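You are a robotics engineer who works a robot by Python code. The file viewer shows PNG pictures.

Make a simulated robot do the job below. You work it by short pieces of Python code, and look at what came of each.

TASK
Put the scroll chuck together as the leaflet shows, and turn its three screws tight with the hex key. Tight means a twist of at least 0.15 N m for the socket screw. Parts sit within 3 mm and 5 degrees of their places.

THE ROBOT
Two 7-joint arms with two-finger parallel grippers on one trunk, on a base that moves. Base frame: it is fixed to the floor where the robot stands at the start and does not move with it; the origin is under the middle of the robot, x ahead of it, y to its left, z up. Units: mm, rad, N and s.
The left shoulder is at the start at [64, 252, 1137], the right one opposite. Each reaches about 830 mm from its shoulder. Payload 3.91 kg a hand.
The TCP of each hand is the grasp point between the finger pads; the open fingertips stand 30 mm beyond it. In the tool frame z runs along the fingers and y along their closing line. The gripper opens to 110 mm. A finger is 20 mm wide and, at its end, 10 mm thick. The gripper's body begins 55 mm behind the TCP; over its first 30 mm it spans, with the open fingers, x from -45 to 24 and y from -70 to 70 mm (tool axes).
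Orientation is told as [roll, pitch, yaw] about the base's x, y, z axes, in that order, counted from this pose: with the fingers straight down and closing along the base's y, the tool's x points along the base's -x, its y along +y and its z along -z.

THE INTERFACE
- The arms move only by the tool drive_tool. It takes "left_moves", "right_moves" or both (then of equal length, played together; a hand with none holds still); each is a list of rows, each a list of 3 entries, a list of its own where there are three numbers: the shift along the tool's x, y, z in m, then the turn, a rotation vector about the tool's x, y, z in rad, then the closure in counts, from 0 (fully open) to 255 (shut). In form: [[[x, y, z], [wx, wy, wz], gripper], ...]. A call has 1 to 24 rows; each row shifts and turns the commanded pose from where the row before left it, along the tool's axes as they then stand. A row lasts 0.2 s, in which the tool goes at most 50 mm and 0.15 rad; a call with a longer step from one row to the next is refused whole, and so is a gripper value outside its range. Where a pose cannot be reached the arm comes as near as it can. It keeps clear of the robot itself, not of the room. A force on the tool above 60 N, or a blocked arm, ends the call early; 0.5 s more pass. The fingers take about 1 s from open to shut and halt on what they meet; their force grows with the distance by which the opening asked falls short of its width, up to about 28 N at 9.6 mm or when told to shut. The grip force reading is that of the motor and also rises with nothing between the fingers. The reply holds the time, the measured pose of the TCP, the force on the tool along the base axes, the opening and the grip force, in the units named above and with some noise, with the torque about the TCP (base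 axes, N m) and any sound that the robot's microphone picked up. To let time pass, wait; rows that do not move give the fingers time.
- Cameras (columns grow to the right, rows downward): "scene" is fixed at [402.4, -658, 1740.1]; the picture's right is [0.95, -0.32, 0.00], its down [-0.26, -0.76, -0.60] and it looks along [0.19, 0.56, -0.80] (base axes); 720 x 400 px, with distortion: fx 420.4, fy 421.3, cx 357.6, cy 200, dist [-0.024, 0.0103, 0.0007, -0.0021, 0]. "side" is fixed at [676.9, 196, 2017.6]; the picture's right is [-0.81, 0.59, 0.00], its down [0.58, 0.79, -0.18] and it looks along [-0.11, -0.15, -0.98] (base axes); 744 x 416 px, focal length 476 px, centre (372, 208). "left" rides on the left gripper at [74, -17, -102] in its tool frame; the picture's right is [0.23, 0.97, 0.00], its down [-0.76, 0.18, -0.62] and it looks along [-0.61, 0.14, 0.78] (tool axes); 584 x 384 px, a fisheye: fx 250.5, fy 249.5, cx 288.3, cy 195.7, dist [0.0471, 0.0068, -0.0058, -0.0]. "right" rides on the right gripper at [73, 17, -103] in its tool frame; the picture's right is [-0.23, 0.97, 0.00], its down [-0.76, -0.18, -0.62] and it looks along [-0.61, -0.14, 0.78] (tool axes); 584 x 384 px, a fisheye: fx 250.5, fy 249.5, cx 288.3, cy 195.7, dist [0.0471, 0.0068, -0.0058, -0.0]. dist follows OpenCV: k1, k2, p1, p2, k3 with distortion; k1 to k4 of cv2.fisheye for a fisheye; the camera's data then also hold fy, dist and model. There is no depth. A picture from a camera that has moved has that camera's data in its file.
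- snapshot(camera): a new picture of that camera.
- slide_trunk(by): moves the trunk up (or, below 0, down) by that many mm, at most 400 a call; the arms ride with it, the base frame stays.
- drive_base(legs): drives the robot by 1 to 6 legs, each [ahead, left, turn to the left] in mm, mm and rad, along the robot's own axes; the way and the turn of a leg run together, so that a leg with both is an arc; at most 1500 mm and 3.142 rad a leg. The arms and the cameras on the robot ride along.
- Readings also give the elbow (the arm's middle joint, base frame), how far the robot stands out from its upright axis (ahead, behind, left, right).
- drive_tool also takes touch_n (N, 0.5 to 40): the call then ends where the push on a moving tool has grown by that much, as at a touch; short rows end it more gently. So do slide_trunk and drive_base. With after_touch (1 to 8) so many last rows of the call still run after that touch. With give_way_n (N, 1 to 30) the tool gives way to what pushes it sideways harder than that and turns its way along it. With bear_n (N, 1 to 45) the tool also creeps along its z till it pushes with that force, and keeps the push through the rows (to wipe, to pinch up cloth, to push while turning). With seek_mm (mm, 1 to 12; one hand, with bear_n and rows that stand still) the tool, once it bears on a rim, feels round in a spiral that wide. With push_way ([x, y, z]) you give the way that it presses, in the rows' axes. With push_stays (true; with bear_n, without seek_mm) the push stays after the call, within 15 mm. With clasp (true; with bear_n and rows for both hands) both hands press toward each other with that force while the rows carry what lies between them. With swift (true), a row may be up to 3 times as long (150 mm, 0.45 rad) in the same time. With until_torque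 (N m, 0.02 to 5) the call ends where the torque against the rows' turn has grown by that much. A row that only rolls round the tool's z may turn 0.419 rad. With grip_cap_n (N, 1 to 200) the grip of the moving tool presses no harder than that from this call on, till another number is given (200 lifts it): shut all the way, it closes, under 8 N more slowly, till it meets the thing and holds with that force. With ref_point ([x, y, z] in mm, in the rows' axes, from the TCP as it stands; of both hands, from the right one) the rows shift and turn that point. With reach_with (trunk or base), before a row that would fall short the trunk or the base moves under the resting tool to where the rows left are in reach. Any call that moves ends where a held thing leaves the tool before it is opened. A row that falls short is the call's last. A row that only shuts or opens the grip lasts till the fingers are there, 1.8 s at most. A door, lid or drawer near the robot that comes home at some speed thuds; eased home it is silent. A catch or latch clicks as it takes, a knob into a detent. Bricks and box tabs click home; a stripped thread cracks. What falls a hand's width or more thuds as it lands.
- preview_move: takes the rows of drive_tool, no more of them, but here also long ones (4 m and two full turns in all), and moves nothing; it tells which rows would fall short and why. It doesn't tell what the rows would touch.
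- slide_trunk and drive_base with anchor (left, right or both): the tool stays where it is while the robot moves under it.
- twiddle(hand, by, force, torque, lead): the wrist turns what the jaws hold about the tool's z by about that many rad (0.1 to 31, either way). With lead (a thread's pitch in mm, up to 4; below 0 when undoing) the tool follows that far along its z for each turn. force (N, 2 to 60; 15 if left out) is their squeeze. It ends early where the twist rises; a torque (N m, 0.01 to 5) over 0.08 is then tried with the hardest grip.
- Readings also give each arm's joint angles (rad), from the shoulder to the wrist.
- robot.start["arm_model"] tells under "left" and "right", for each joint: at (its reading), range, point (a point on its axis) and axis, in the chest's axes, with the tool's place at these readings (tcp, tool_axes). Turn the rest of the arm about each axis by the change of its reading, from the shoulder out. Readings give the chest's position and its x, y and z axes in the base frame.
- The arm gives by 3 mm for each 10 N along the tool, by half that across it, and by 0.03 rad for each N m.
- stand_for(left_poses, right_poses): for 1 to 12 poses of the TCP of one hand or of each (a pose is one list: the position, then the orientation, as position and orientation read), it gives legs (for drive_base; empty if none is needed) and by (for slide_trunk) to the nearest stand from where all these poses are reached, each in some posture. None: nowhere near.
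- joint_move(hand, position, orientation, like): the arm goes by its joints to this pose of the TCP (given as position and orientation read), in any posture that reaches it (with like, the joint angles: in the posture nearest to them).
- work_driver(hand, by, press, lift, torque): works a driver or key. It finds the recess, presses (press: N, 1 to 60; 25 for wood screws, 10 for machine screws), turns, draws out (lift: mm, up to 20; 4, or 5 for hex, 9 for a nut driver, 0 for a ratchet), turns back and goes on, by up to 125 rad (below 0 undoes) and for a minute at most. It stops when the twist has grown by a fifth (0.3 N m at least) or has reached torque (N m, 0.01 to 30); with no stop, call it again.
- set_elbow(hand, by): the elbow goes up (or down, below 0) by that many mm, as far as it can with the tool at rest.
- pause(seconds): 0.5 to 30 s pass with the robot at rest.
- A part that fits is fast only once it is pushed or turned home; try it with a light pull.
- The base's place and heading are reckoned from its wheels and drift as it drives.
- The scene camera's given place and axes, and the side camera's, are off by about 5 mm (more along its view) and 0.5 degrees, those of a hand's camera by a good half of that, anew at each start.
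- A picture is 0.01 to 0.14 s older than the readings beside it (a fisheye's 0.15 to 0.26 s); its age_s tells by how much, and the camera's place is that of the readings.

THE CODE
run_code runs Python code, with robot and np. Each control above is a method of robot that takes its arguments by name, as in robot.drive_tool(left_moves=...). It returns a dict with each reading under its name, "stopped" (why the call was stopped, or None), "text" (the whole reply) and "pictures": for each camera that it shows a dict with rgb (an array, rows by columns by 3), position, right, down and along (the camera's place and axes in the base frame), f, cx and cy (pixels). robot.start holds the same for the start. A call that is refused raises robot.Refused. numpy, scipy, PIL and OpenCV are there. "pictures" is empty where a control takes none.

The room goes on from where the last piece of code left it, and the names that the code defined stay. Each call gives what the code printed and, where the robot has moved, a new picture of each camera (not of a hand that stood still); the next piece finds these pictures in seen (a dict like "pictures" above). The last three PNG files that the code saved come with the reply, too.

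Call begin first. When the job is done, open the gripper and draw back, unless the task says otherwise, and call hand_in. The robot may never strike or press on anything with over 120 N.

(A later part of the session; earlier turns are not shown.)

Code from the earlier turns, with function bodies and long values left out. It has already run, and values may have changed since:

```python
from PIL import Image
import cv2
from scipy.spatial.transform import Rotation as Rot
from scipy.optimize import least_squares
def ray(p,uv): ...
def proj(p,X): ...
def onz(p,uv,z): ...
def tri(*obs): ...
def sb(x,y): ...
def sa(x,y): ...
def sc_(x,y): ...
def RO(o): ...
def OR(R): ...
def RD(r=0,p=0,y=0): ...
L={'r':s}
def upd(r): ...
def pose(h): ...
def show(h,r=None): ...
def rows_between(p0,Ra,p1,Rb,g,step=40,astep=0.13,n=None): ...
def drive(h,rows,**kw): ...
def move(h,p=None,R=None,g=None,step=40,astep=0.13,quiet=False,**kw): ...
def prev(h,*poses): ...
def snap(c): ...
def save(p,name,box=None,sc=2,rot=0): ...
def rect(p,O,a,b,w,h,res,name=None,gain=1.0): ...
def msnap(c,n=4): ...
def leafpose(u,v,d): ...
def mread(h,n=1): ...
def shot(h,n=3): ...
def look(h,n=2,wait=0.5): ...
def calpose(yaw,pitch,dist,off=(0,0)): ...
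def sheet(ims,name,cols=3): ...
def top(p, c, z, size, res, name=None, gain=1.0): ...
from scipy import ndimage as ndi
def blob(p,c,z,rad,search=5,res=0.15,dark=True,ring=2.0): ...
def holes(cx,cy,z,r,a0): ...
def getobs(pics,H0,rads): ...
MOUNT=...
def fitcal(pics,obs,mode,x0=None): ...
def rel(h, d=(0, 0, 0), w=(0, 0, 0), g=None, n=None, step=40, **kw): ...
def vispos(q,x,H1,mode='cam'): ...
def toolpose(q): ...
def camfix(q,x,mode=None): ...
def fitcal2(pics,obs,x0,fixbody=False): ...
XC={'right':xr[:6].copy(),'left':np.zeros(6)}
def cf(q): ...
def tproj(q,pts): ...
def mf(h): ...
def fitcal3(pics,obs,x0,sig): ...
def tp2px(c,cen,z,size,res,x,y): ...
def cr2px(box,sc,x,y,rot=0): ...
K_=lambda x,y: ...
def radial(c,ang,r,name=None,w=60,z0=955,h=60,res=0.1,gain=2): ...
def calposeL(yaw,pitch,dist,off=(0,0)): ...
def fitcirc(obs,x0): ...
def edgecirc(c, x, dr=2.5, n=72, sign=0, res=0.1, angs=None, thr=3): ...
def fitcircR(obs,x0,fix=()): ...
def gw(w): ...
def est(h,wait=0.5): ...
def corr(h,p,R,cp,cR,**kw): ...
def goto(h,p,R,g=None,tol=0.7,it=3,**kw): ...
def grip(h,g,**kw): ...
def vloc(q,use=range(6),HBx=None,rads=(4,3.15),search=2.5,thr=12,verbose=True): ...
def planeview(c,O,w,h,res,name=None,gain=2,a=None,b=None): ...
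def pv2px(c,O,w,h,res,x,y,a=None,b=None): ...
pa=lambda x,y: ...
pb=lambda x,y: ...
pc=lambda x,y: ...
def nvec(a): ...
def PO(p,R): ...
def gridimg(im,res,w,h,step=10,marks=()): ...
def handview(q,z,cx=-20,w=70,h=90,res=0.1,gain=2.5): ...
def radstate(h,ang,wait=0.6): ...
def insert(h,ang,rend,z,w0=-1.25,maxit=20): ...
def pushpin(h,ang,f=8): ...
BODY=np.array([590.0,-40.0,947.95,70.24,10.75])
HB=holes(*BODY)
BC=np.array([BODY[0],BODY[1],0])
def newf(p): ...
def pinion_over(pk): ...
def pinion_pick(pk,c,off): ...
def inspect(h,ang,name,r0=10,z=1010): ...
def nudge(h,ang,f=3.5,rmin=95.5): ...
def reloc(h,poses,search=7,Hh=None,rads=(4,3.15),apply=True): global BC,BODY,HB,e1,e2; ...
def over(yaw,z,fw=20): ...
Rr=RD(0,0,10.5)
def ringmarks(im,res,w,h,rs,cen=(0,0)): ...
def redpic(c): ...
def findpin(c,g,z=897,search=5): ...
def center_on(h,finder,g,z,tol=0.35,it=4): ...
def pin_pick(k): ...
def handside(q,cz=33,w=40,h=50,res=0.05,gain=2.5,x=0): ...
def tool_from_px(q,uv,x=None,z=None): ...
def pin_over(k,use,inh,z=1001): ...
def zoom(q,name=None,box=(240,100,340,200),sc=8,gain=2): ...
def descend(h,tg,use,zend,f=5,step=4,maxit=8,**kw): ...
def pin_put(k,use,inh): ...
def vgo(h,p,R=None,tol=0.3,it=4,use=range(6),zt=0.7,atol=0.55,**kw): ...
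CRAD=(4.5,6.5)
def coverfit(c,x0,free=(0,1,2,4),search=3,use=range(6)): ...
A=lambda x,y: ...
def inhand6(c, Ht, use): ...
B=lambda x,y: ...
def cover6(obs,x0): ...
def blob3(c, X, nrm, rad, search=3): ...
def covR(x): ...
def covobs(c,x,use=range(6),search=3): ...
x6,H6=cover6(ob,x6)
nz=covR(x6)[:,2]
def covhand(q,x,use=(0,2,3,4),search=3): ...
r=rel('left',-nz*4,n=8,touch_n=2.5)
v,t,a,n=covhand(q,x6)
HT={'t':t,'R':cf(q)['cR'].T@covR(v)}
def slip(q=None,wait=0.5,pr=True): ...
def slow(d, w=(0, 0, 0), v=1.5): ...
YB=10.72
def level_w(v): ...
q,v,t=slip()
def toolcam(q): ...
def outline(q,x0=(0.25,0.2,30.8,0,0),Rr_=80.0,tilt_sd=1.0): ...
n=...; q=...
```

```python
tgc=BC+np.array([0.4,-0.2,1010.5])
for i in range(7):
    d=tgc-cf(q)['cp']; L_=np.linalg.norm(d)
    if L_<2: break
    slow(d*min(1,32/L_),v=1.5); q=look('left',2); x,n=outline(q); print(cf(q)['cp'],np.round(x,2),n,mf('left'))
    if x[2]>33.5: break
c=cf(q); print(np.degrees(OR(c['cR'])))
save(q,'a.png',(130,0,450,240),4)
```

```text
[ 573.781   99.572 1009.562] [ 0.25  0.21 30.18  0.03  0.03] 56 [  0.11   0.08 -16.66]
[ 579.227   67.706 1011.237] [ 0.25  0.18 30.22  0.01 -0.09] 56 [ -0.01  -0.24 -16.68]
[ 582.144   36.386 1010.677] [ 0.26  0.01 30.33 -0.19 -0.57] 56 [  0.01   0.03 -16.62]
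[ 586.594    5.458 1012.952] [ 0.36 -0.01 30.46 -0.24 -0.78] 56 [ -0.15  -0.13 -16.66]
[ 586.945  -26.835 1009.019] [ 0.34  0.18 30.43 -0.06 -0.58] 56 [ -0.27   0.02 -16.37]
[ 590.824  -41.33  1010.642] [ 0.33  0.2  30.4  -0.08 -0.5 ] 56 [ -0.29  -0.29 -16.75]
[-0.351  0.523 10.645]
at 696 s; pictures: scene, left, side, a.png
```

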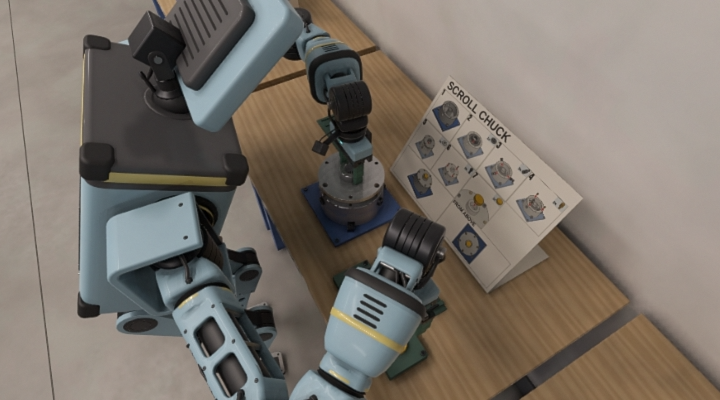

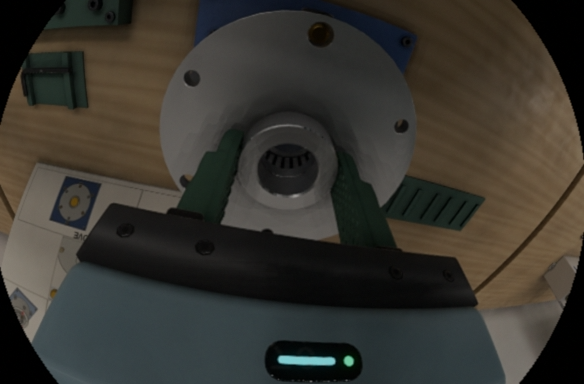

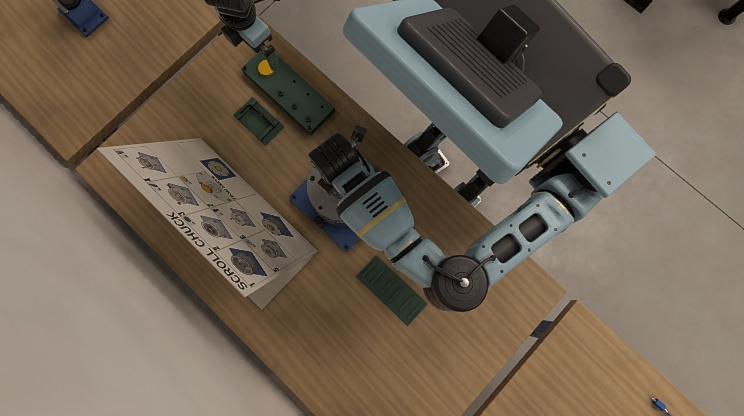

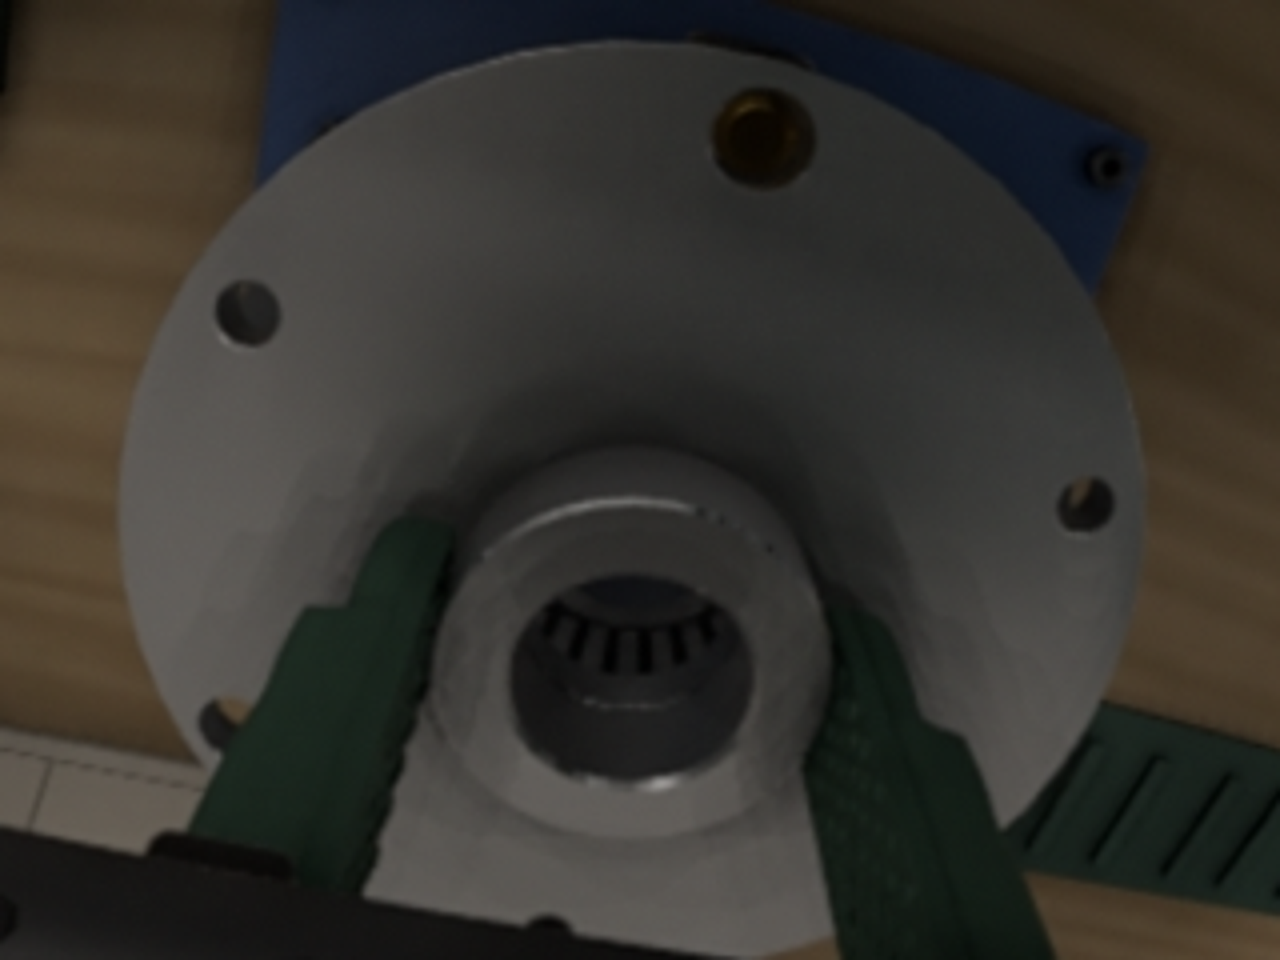

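```python
HBL=holes(BODY[0],BODY[1],BODY[2],BODY[3],YB)
def covalign(q):
    c=cf(q); x,n=outline(q)
    Rh=Rot.from_rotvec(np.radians([x[3],x[4],0])).as_matrix()
    cen=c['cp']+c['cR']@x[:3]; nrm=-(c['cR']@Rh[:,2])
    ang=[]; Hs={}
    for k in (2,3,4):
        g=cen+nvec(YB+60*k)*70.24; g[2]=cen[2]-(g-cen)[:2]@nrm[:2]/nrm[2]
        X,uv,scr,mn=blob(c,g,g[2],CRAD[k%2],search=2.5); Hs[k]=X; ang.append(np.degrees(np.arctan2(*(X-cen)[[1,0]]))%360-60*k)
    g=BC+nvec(YB)*-90.5+nvec(YB+90)*90.3+[0,0,876.6]
    Xs,uv,scr,mn=blob(c,g,g[2],2.3,search=2.5,ring=1.8)
    print('cen-body',np.round(cen-BC,2),'tilt',np.round(np.degrees(nrm[:2]),2),'ang',np.round(ang,2),'screw err',np.round((Xs-g)[:2],2),'hole3-pin',np.round((Hs[3]-HBL[3])[:2],2),'inhand z',round(x[2],2))
    im=ringmarks(planeview(c,HBL[3]+[0,0,14.7],24,24,0.04,None,4),0.04,24,24,[4,6])
    return cen,nrm,np.mean(ang),im
q=look('left',4); cen,nrm,an,im=covalign(q); Image.fromarray(im).save('a.png')
```

```text
cen-body [  0.4   -0.6  980.31] tilt [-0.26  0.24] ang [10.86 10.78 10.91] screw err [ 0.46 -0.  ] hole3-pin [ 0.58 -0.64] inhand z 30.39
at 697 s; pictures: scene, side, a.png
```

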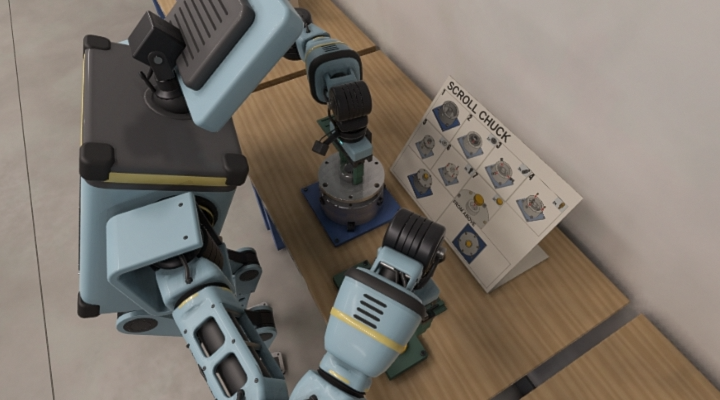

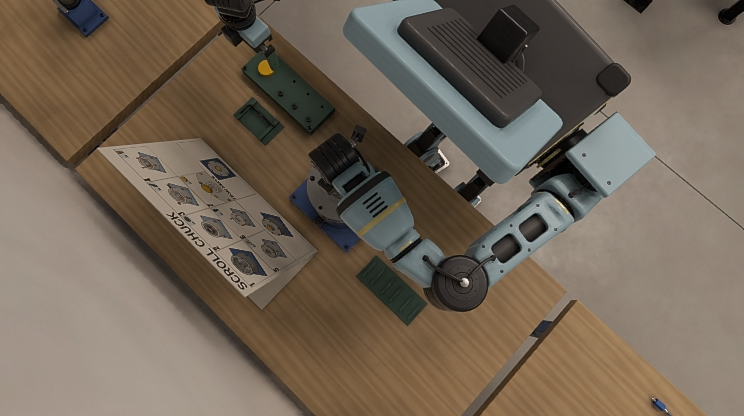

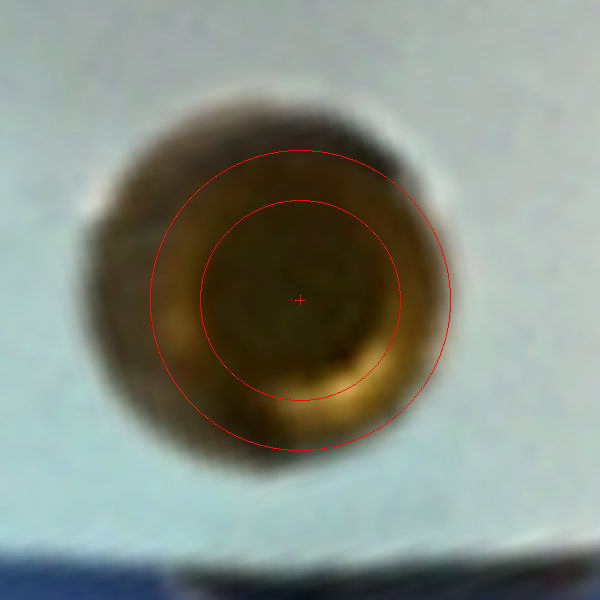

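```python
slow((0.1,0.7,-5.5),v=0.8); q=look('left',4); cen,nrm,an,im1=covalign(q); print(mf('left'))
Image.fromarray(im1).save('a.png')
```

```text
cen-body [  0.56   0.22 974.19] tilt [-0.06  0.22] ang [10.96 10.89 10.89] screw err [ 0.48 -0.44] hole3-pin [0.74 0.04] inhand z 30.41
[  0.39   0.64 -16.93]
at 700 s; pictures: scene, left, side, a.png
```

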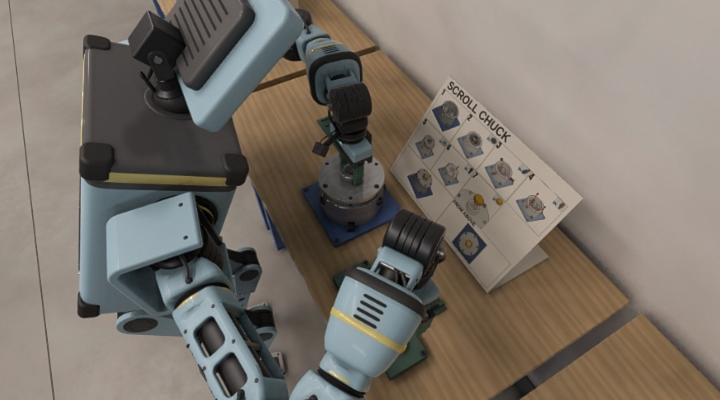

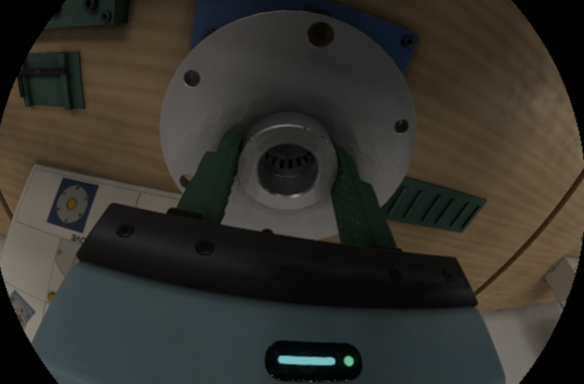

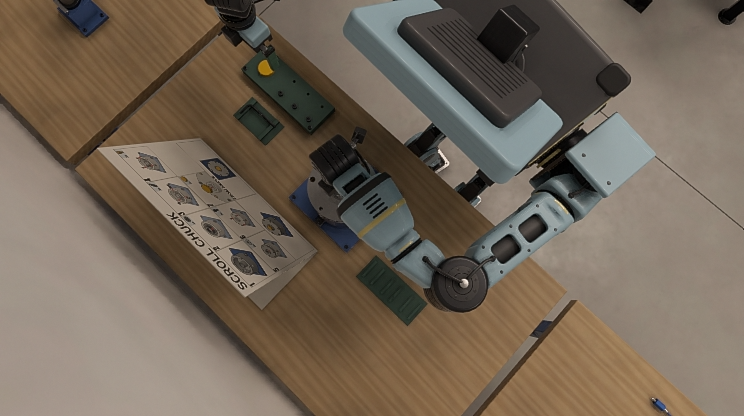

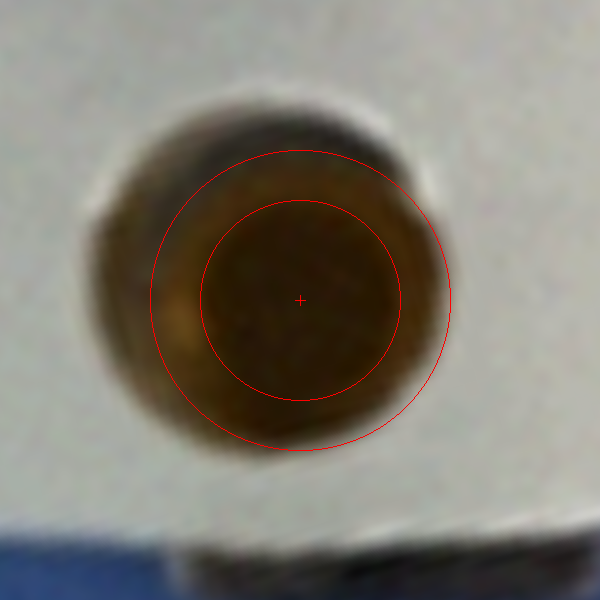

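```python
slow((-0.3,-0.4,-3),v=0.6)
for i in range(9):
    q=look('left',2); cen,nrm,an,im1=covalign(q); F=mf('left'); print('   F',F,L['r']['left_torque'])
    if F[2]>-3: break
    dl=np.where(np.abs(F[:2])>1.0,F[:2]*0.15,0)
    slow((dl[0],dl[1],-3),v=0.6)
save(q,'a.png',(130,0,450,240),4)
```

```text
cen-body [ -0.68   0.61 971.03] tilt [-0.29  0.13] ang [10.75 10.79 10.91] screw err [0.17 0.03] hole3-pin [-0.43  0.57] inhand z 30.47
   F [  0.06   0.15 -16.4 ] [0.01, -0.04, 0.0]
cen-body [ -0.69   0.23 969.58] tilt [-0.01  0.28] ang [10.95 10.9  10.8 ] screw err [ 0.8  -0.33] hole3-pin [-0.45  0.05] inhand z 30.38
   F [ -0.36   0.18 -16.69] [0.0, -0.02, 0.03]
cen-body [ -0.16   0.32 966.27] tilt [-0.22  0.15] ang [10.86 10.84 10.86] screw err [1.17 0.27] hole3-pin [0.12 0.23] inhand z 30.42
   F [  0.78  -0.17 -16.54] [0.01, -0.02, -0.01]
cen-body [ -0.44  -0.49 962.65] tilt [-0.19  0.14] ang [10.8  10.8  10.82] screw err [ 1.1  -0.67] hole3-pin [-0.21 -0.55] inhand z 30.43
   F [ -0.03   0.23 -16.7 ] [-0.02, 0.03, -0.03]
cen-body [ -0.35  -0.2  960.06] tilt [-0.19  0.17] ang [10.82 11.23 10.89] screw err [ 0.43 -0.14] hole3-pin [-0.42 -0.85] inhand z 30.48
   F [  0.45   0.2  -16.05] [0.01, 0.04, 0.0]
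cen-body [ -0.39   0.75 958.4 ] tilt [-0.19 -0.12] ang [10.93  8.74 10.93] screw err [ 0.43 -0.13] hole3-pin [-1.75  3.  ] inhand z 30.51
   F [  0.    -0.53 -14.85] [0.06, 0.0, 0.01]
cen-body [ -1.56  -0.18 958.06] tilt [-0.1  -0.09] ang [10.93 11.37 10.87] screw err [-0.28 -0.85] hole3-pin [-2.96 -1.28] inhand z 30.57
   F [ 2.5  -1.06 -6.39] [0.16, 0.04, -0.01]
cen-body [ -1.61  -0.14 958.03] tilt [-0.22 -0.09] ang [10.87  8.73 10.92] screw err [-0.27 -0.81] hole3-pin [-3.06  2.11] inhand z 30.6
   F [-2.78  1.42  3.22] [0.13, 0.04, 0.0]
at 718 s; pictures: scene, left, side, a.png
```

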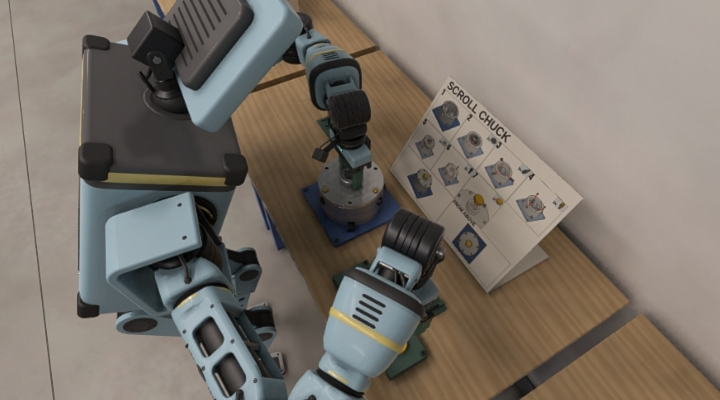

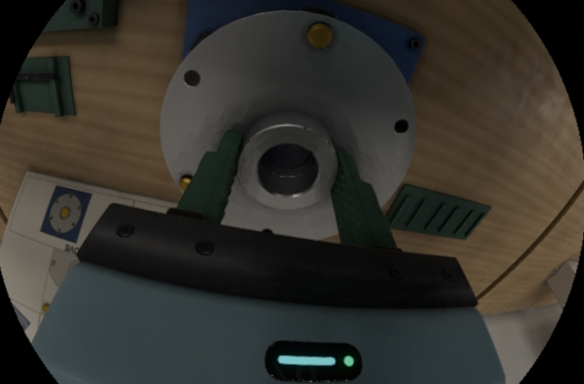

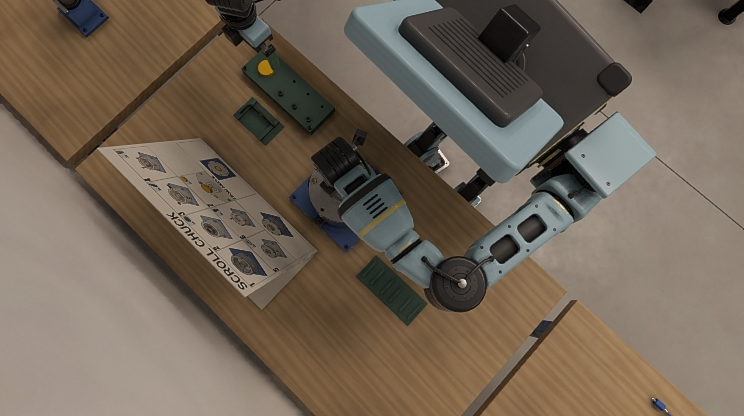

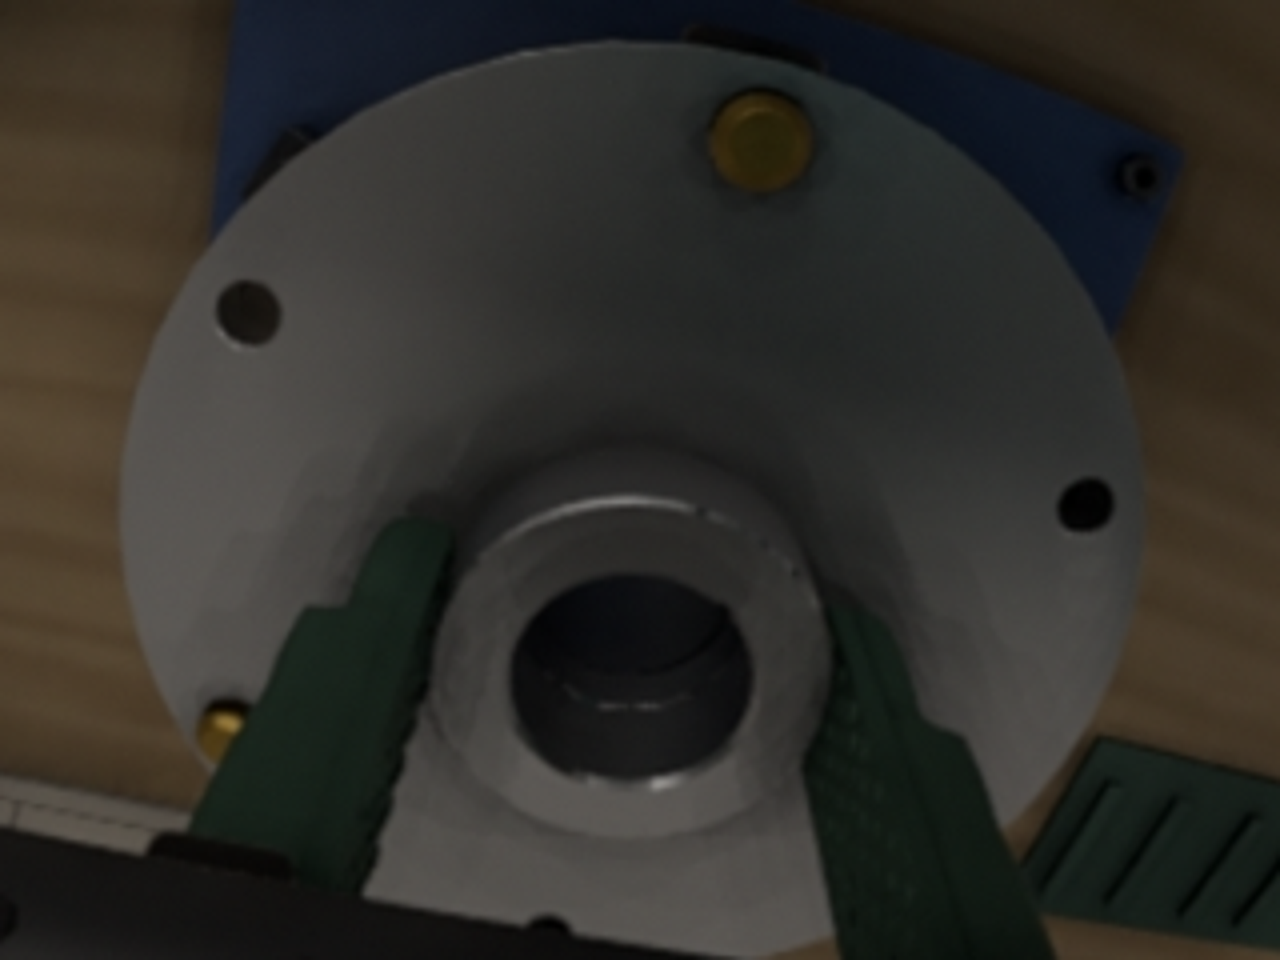

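```python
rel('left',(0,0,1.5),n=2); grip('left',gw(70)); rel('left',(0,0,45),n=5)
def holeview(h,k,zt=1005):
    a=YB+60*k; H=(HBL if h=='left' else HB)[k]
    # camera straight above the hole
    R=RD(0,0,a+180); cam=np.array([H[0],H[1],zt+103]); move(h,cam-R@np.array([73-8,0,-103]),R,quiet=True)
    return look(h,4)
move('left',BC+[10,0,1035],RD(0,0,10.7),g=0); qa=look('left',4); c=cf(qa)
xs=coverfit(c,[BC[0],BC[1],958,70.24,YB],use=(0,2,4),free=(0,1,4))
for sa_,sb_ in ((-1,1),(-1,-1),(1,1),(1,-1)):
    g=BC+nvec(YB)*90.3*sa_+nvec(YB+90)*90.3*sb_+[0,0,876.6]; uv=proj(c,g)
    Xs,uv2,scr,mn=blob(c,g,g[2],2.3,search=2.5,ring=1.8); print(sa_,sb_,uv,Xs-g,scr)
for k in (1,3,5):
    X,scr=findpin(c,HBL[k],z=960.7,search=3); print(k,X-HBL[k],scr)
top(c,BC,958,190,0.16,'a.png',1.8);
```

```text
left t 720.8 pos [587.8 -40.8 989.4] ori [-0.1  0.5 10.7] F [-0.1, 0.3, -0.5] T [-0.01, 0.02, 0.03] w 69.8 gf 0.1 stop None
left t 722.8 pos [ 600.3  -40.5 1035. ] ori [ 0.3  0.2 10.7] F [0.3, -0.1, -0.1] T [0.02, 0.0, -0.02] w 109.7 gf 0.1 stop None
  cover [589.36 -40.44 958.    70.24  10.82] [(0, 67), (2, 46), (4, 45)] res 0.25
-1 1 [399.698  29.639] [ 0.522 -0.791  0.   ] 13.84672091048335
-1 -1 [217.476 -18.114] [2.35 0.85 0.  ] 0.0
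1 1 [342.824 173.732] [ 0.228 -1.882  0.   ] 3.0932547504751353
1 -1 [198.747 145.892] [ 0.588 -0.859  0.   ] 15.289343331776259
1 [ 0.062 -0.043 12.75 ] 30.453864087831075
3 [ 0.352 -0.489 12.75 ] 30.812113560152
5 [ 0.283 -1.086 12.75 ] 40.31493947434858
at 723 s; pictures: scene, left, side, a.png
```

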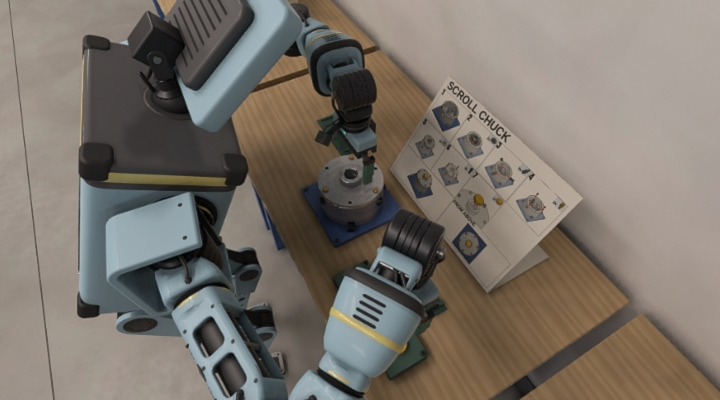

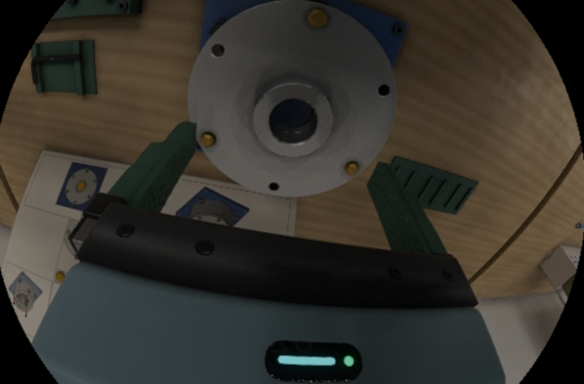

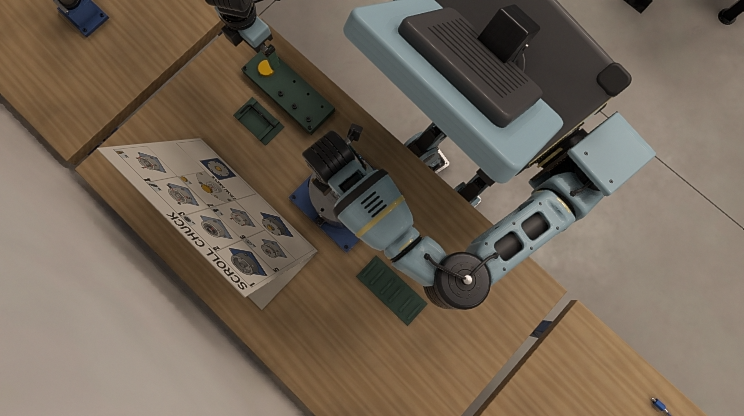

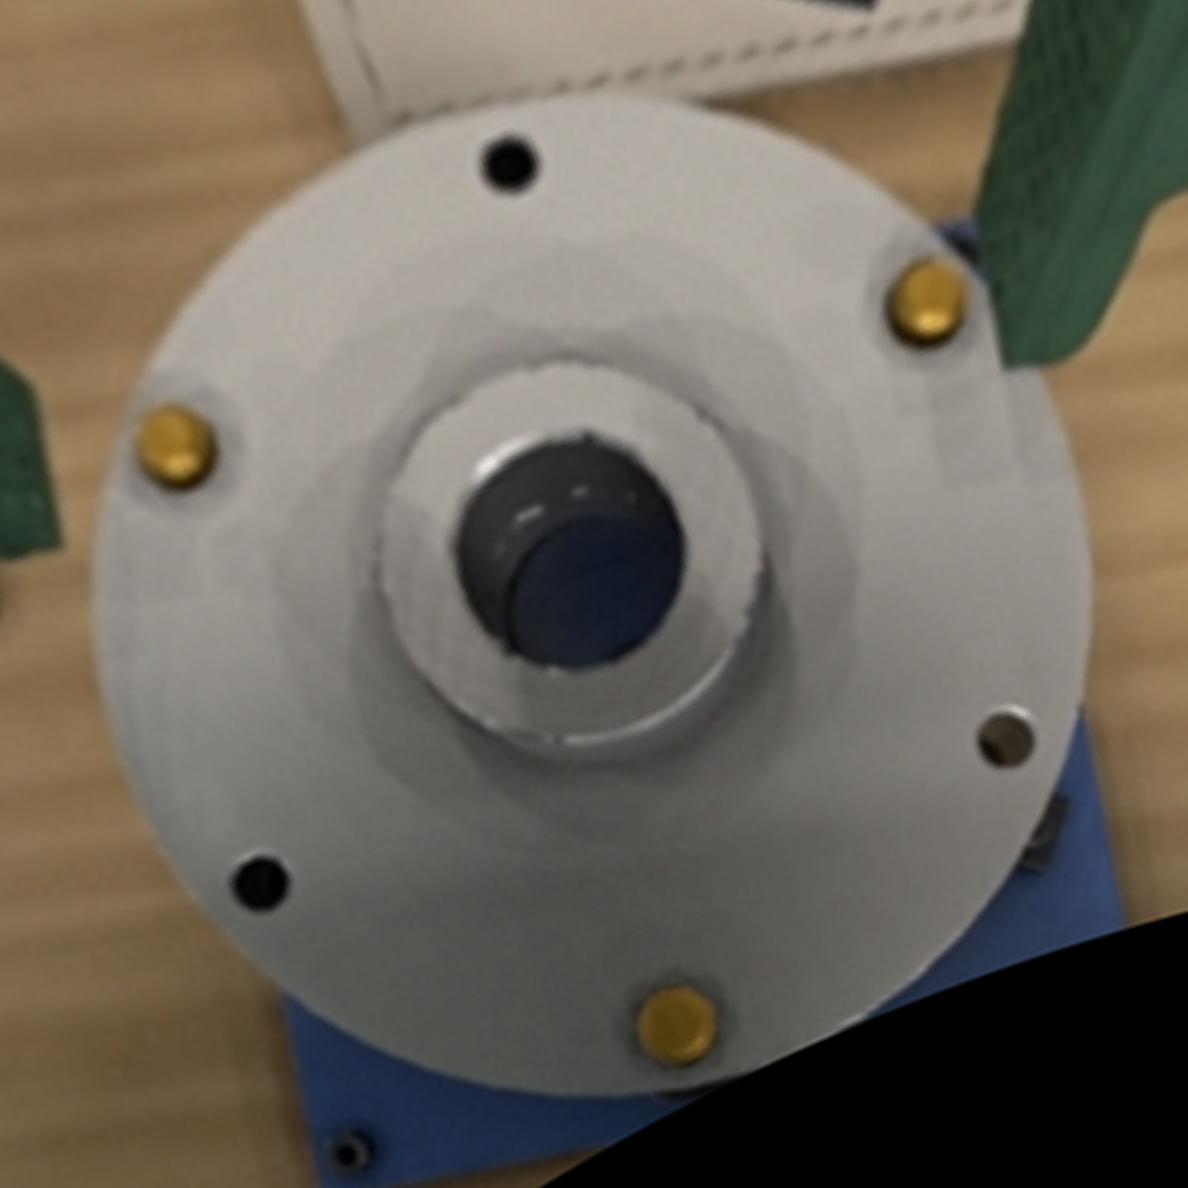

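```python
def holeview(h,k,yaw,zt=1012):
    H=(HBL if h=='left' else HB)[k]; R=RD(0,0,yaw)
    off=MOUNT[h][0]+XC[h][:3]; p=np.array([H[0],H[1],0])-R@np.array([off[0],off[1],0]); p[2]=zt
    move(h,p,R,quiet=True); q=look(h,6); c=cf(q)
    X,uv,scr,mn=blob(c,H,958,4.5,search=3)
    v=(X-c['position']); sh=v[:2]/-v[2]*10
    print(k,'parallax at rim level',sh,'X-H',(X-H)[:2])
    im=planeview(c,X,16,16,0.035,None,3,a=np.array([0,-1.,0]),b=np.array([-1.,0,0]))
    return ringmarks(im,0.035,16,16,[4.5]),q
move('left',BC+[10,0,1035],RD(0,0,10.7),g=255)
ims=[holeview('left',k,y)[0] for k,y in ((2,-20),(4,70),(0,100))]
sheet(ims,'a.png',3)
```

```text
left t 724.4 pos [ 602.   -39.1 1035.5] ori [-0.3 -0.1 10.6] F [-0.6, -0.1, 0.6] T [0.0, 0.0, 0.0] w 0.2 gf 21.9 stop None
2 parallax at rim level [ 0.072 -0.001] X-H [-0.704  1.   ]
4 parallax at rim level [-0.236  0.194] X-H [-0.254  1.477]
0 parallax at rim level [ 0.138 -0.003] X-H [-1.348  0.578]
at 732 s; pictures: scene, left, side, a.png
```

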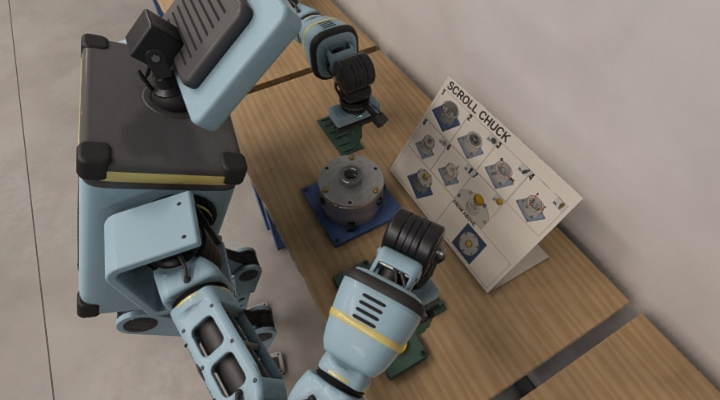

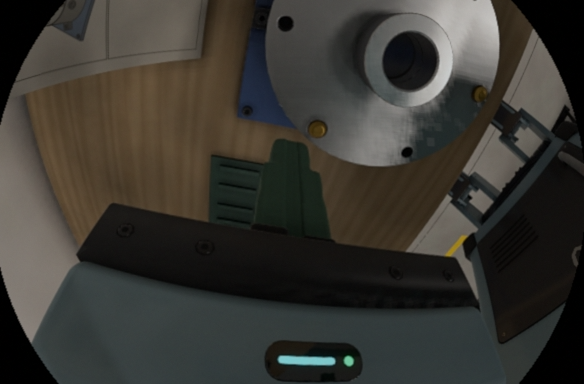

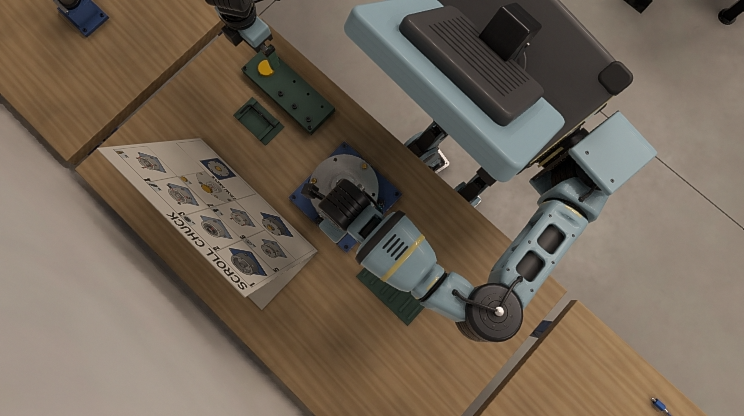

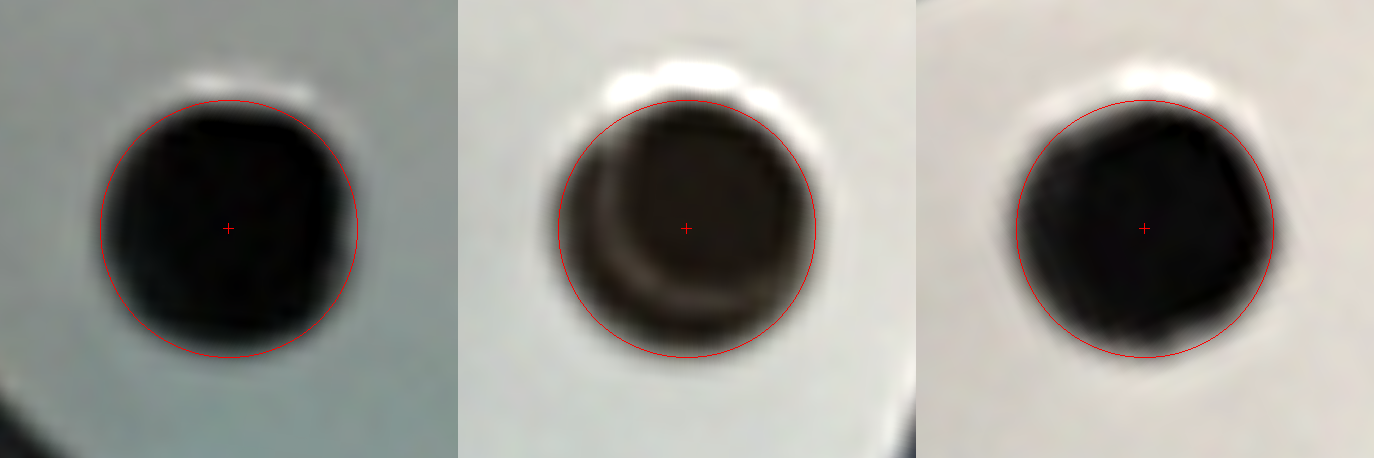

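```python
Rl=RD(0,0,10.7)
move('left',BC+[0,0,1035],Rl,g=gw(68),quiet=True); drive('left',[[[0,0,0],[0,0,0],gw(68)]])
tg=BC+[-0.8,1.0,0]
move('left',tg+[0,0,1015],Rl,quiet=True)
q=goto('left',tg+[0,0,991],Rl,step=6,it=2,tol=0.9)
grip('left',255)
def covoff(q,pr=True):
    c=cf(q); xs=[]
    for k in (2,4):
        g=HBL[k]+[0,0,10]; X,uv,scr,mn=blob(c,g,958,4.5,search=3,res=0.1); xs.append(X-g)
    g=BC+nvec(YB)*-90.3+nvec(YB+90)*90.3+[0,0,876.6]; Xs,uv,scr,mn=blob(c,g,g[2],2.3,search=2.5,ring=1.8,res=0.1)
    X3,scr=findpin(c,HBL[3],z=960.7,search=3)
    o=(np.mean(xs,0)-(Xs-g))[:2]
    if pr: print('holes',np.round(xs[0][:2],2),np.round(xs[1][:2],2),'screw',np.round((Xs-g)[:2],2),'pin',np.round((X3-HBL[3])[:2],2),'off',np.round(o,2),'z',round(c['cp'][2],1),'F',mf('left'))
    return o
o0=covoff(look('left',4))
rel('left',(0,0,3.5),n=6); o=covoff(look('left',4))
```

```text
left at [589.2 -39.6 990.1] [ 0.2  0.1 10.5] F [0.44 0.32 0.01] w 68.3
left t 740.6 pos [589.9 -39.7 989.7] ori [ 0.2  0.1 10.5] F [-0.3, -0.4, -0.4] T [0.01, 0.05, 0.03] w 53.7 gf 28.1 stop None
holes [-0.74  1.16] [-0.81  1.52] screw [0.2  0.35] pin [-0.11  0.8 ] off [-0.97  0.99] z 990.1 F [-0.15 -0.13 -0.24]
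holes [-0.81  1.21] [-0.81  1.53] screw [0.17 0.33] pin [-0.11  0.85] off [-0.98  1.04] z 990.1 F [ 1.99 -2.54 -6.91]
at 743 s; pictures: scene, left, side
```

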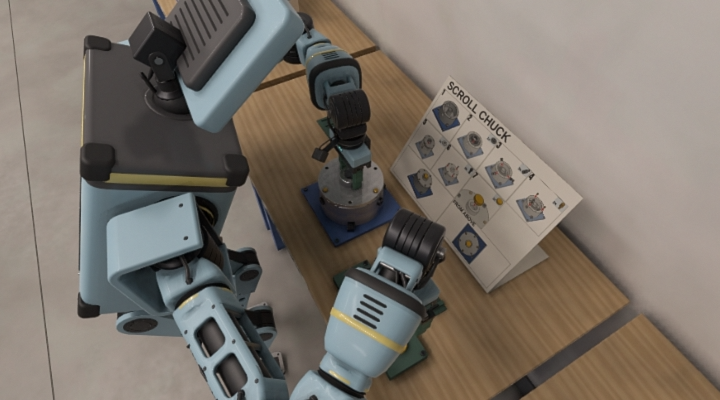

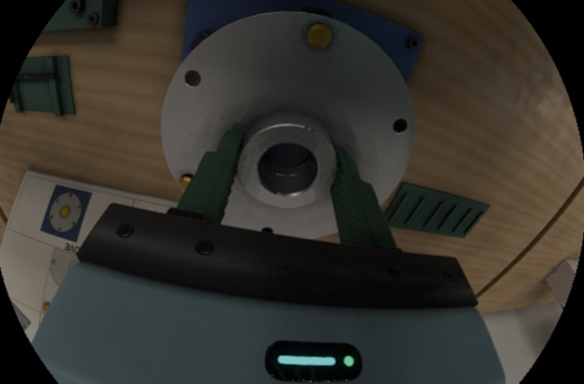

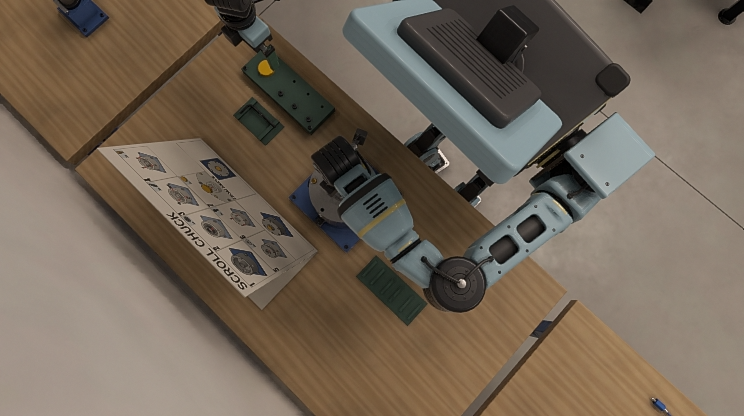

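```python
rel('left',(0.4,-0.5,1.5),n=4); o=covoff(look('left',4))
for i in range(10):
    e=np.array([-0.1,0.1])-o
    if np.linalg.norm(e)<0.22: break
    d=e*min(1,0.6/np.linalg.norm(e)); rel('left',(d[0],d[1],0),n=3); o=covoff(look('left',4))
```

```text
holes [-0.54  1.49] [-0.62  1.81] screw [0.25 0.52] pin [0.   1.06] off [-0.83  1.13] z 990.1 F [-0.29 -2.67 -8.68]
holes [-0.56  1.48] [-0.62  1.8 ] screw [0.15 0.36] pin [0.01 1.05] off [-0.74  1.29] z 990.1 F [-0.7  -3.07 -8.72]
holes [-0.16  0.53] [-0.49  0.87] screw [ 0.56 -0.26] pin [0.25 0.42] off [-0.89  0.96] z 990.1 F [ -0.62   1.16 -10.23]
holes [1.01 0.92] [0.95 0.84] screw [ 0.53 -0.01] pin [0.56 0.65] off [0.45 0.89] z 990.6 F [ -0.96  -0.09 -10.14]
holes [ 1.14 -0.79] [ 1.23 -0.49] screw [ 0.5  -0.94] pin [ 0.97 -0.42] off [0.68 0.3 ] z 990.3 F [  0.03   0.57 -13.  ]
holes [ 1.29 -1.33] [ 1.37 -0.85] screw [ 1.3  -0.62] pin [ 1.71 -0.58] off [ 0.03 -0.47] z 990.1 F [  0.01   0.26 -12.88]
holes [ 0.74 -0.19] [0.67 0.6 ] screw [ 0.96 -0.74] pin [ 1.08 -0.37] off [-0.25  0.95] z 989.7 F [  0.35  -0.09 -13.31]
holes [-0.44 -1.17] [-0.44 -0.74] screw [ 0.07 -0.59] pin [ 0.29 -0.48] off [-0.51 -0.37] z 990.2 F [  0.26   0.03 -12.69]
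holes [ 0.22 -1.09] [ 0.02 -0.72] screw [-0.04 -0.61] pin [ 0.23 -0.38] off [ 0.17 -0.29] z 990.2 F [ -0.05  -0.26 -12.48]
holes [ 0.35 -0.89] [ 0.38 -0.77] screw [-0.25 -0.49] pin [ 0.02 -0.6 ] off [ 0.61 -0.35] z 990.5 F [ -0.05   0.15 -12.68]
holes [ 0.09 -0.43] [0.02 0.21] screw [ 0.33 -0.32] pin [ 0.47 -0.15] off [-0.27  0.21] z 989.9 F [  0.29  -0.16 -12.68]
at 757 s; pictures: scene, side
```

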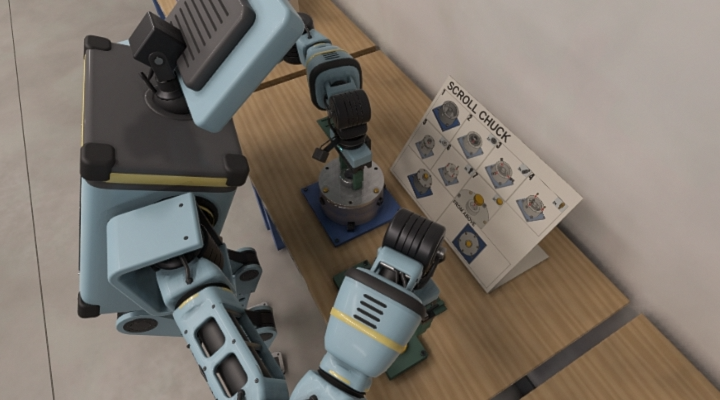

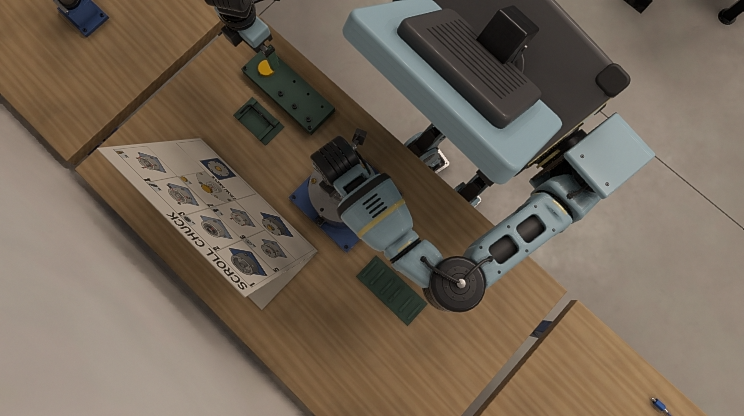

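```python
grip('left',gw(68)); o=covoff(look('left',4)); rel('left',(0,0,45),n=5)
move('left',BC+[10,0,1035],RD(0,0,10.7),g=255)
ims=[holeview('left',k,y)[0] for k,y in ((2,-20),(4,70),(0,100))]
sheet(ims,'a.png',3)
```

```text
left t 758.1 pos [590.1 -42.  991.1] ori [ 0.1  0.1 10.5] F [0.1, 0.0, -0.5] T [0.0, 0.01, 0.0] w 68.7 gf 0.0 stop None
holes [ 0.77 -1.05] [ 0.74 -0.49] screw [ 1.12 -0.97] pin [ 1.36 -0.96] off [-0.36  0.2 ] z 990.2 F [-0.08  0.31  0.04]
left t 761.2 pos [ 598.8  -40.8 1033.5] ori [-0.1  0.1 10.9] F [0.2, 0.4, 0.2] T [0.0, 0.0, 0.0] w 0.2 gf 19.9 stop None
2 parallax at rim level [0.028 0.02 ] X-H [ 0.319 -0.241]
4 parallax at rim level [0.066 0.025] X-H [0.81  0.937]
0 parallax at rim level [-0.094 -0.005] X-H [ 0.456 -0.404]
at 769 s; pictures: scene, left, side, a.png
```

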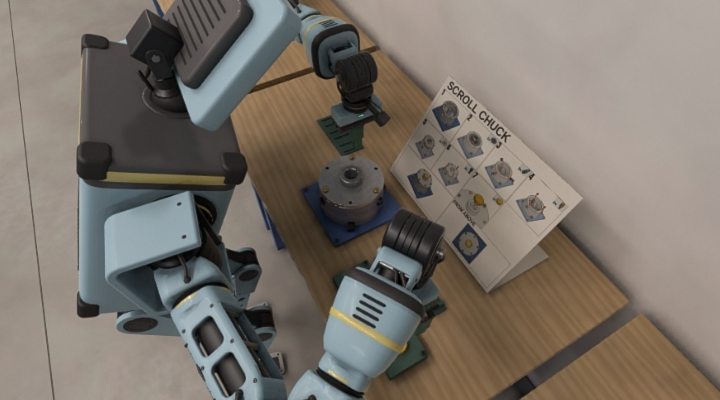

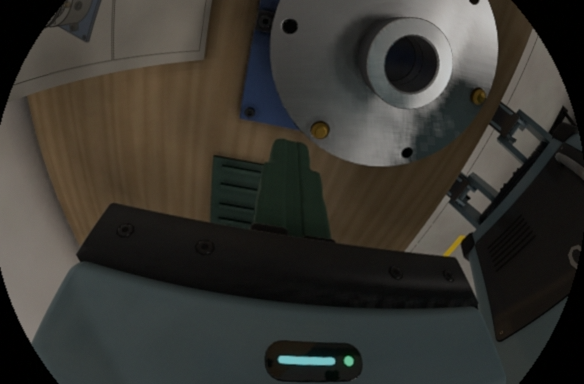

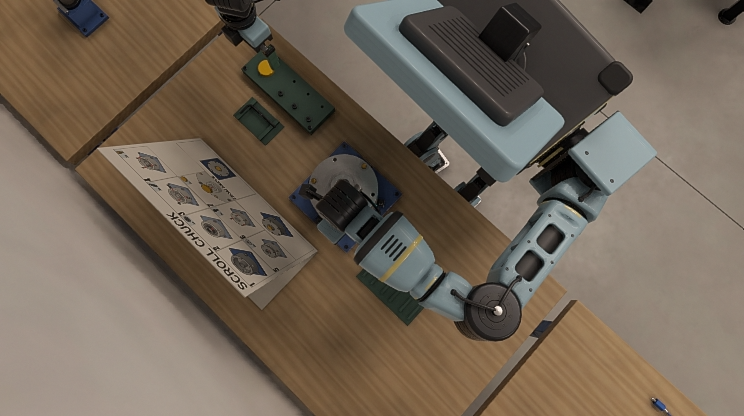

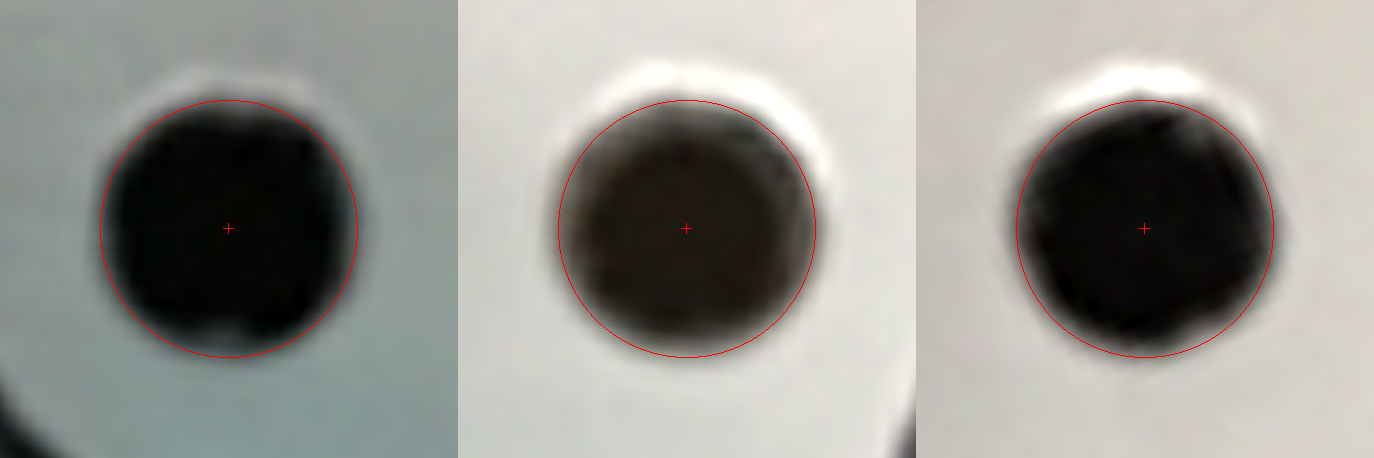

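```python
move('left',[580,300,1070],RD(0,0,20),g=0)
move('right',[580,-200,1060],Rr,quiet=True)
HC=holes(BC[0],BC[1],958,70.24,BODY[4]); HC[1::2,2]=960.7
LMT=['hole','pin','hole','pin','hole','pin']
def lmblob(c,k,search=2.5):
    if LMT[k]=='hole': X,uv,scr,mn=blob(c,HC[k],HC[k][2],4.5,search=search)
    elif LMT[k]=='pin':
        o=dict(c); im=c['rgb'].astype(float); v=np.clip((im[...,0]-im[...,2])*2,0,255); o['rgb']=np.dstack([v,v,v]).astype(np.uint8)
        X,uv,scr,mn=blob(o,HC[k],HC[k][2],6.0,search=search,dark=False)
    elif LMT[k]=='screw': X,uv,scr,mn=blob(c,HC[k],HC[k][2],3.2,search=search,ring=2.2)
    else: return None,None,0
    return X,uv,scr
acc={k:[] for k in range(6)}; CV_=[]
for a,b in [over(10,1045,10),over(60,1045,10),over(100,1045,10),over(-20,1045,10),over(10,1030,0)]:
    move('right',a,b,quiet=True); q=look('right',2); c=cf(q); CV_.append(q)
    Xs=[lmblob(c,k) for k in range(6)]
    d=np.array([Xs[k][0]-HC[k] for k in range(6)])[:,:2]; m=d[0::2].mean(0)
    print(np.round(m,2),np.round(d-m,2).tolist(),[int(x[2]) for x in Xs])
```

```text
left t 771.3 pos [ 577.3  300.8 1068.4] ori [-0.1 -0.1 19.9] F [-0.8, 0.8, -0.6] T [-0.02, 0.03, 0.0] w 109.7 gf 0.1 stop None
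[-0.1   0.39] [[-0.1, -0.07], [0.3, 0.0], [0.05, -0.1], [0.56, -0.09], [0.06, 0.17], [0.06, 0.03]] [75, 69, 58, 56, 46, 71]
[-0.37 -0.21] [[0.21, 0.04], [0.19, -0.26], [-0.15, -0.11], [0.32, -0.36], [-0.07, 0.07], [0.41, -0.39]] [80, 70, 61, 58, 49, 85]
[ 0.54 -0.33] [[-0.03, -0.06], [0.31, -0.37], [0.15, -0.08], [0.66, -0.32], [-0.11, 0.14], [0.13, -0.31]] [75, 63, 61, 51, 55, 79]
[ 0.29 -0.13] [[0.12, 0.02], [0.11, 0.1], [-0.07, -0.01], [0.32, -0.1], [-0.04, -0.01], [0.29, -0.21]] [81, 82, 55, 63, 48, 68]
[-0.38 -0.18] [[0.09, -0.05], [0.01, -0.13], [0.01, -0.04], [0.22, -0.06], [-0.1, 0.08], [0.1, -0.16]] [81, 75, 62, 58, 48, 75]
at 786 s; pictures: scene, right, left, side
```

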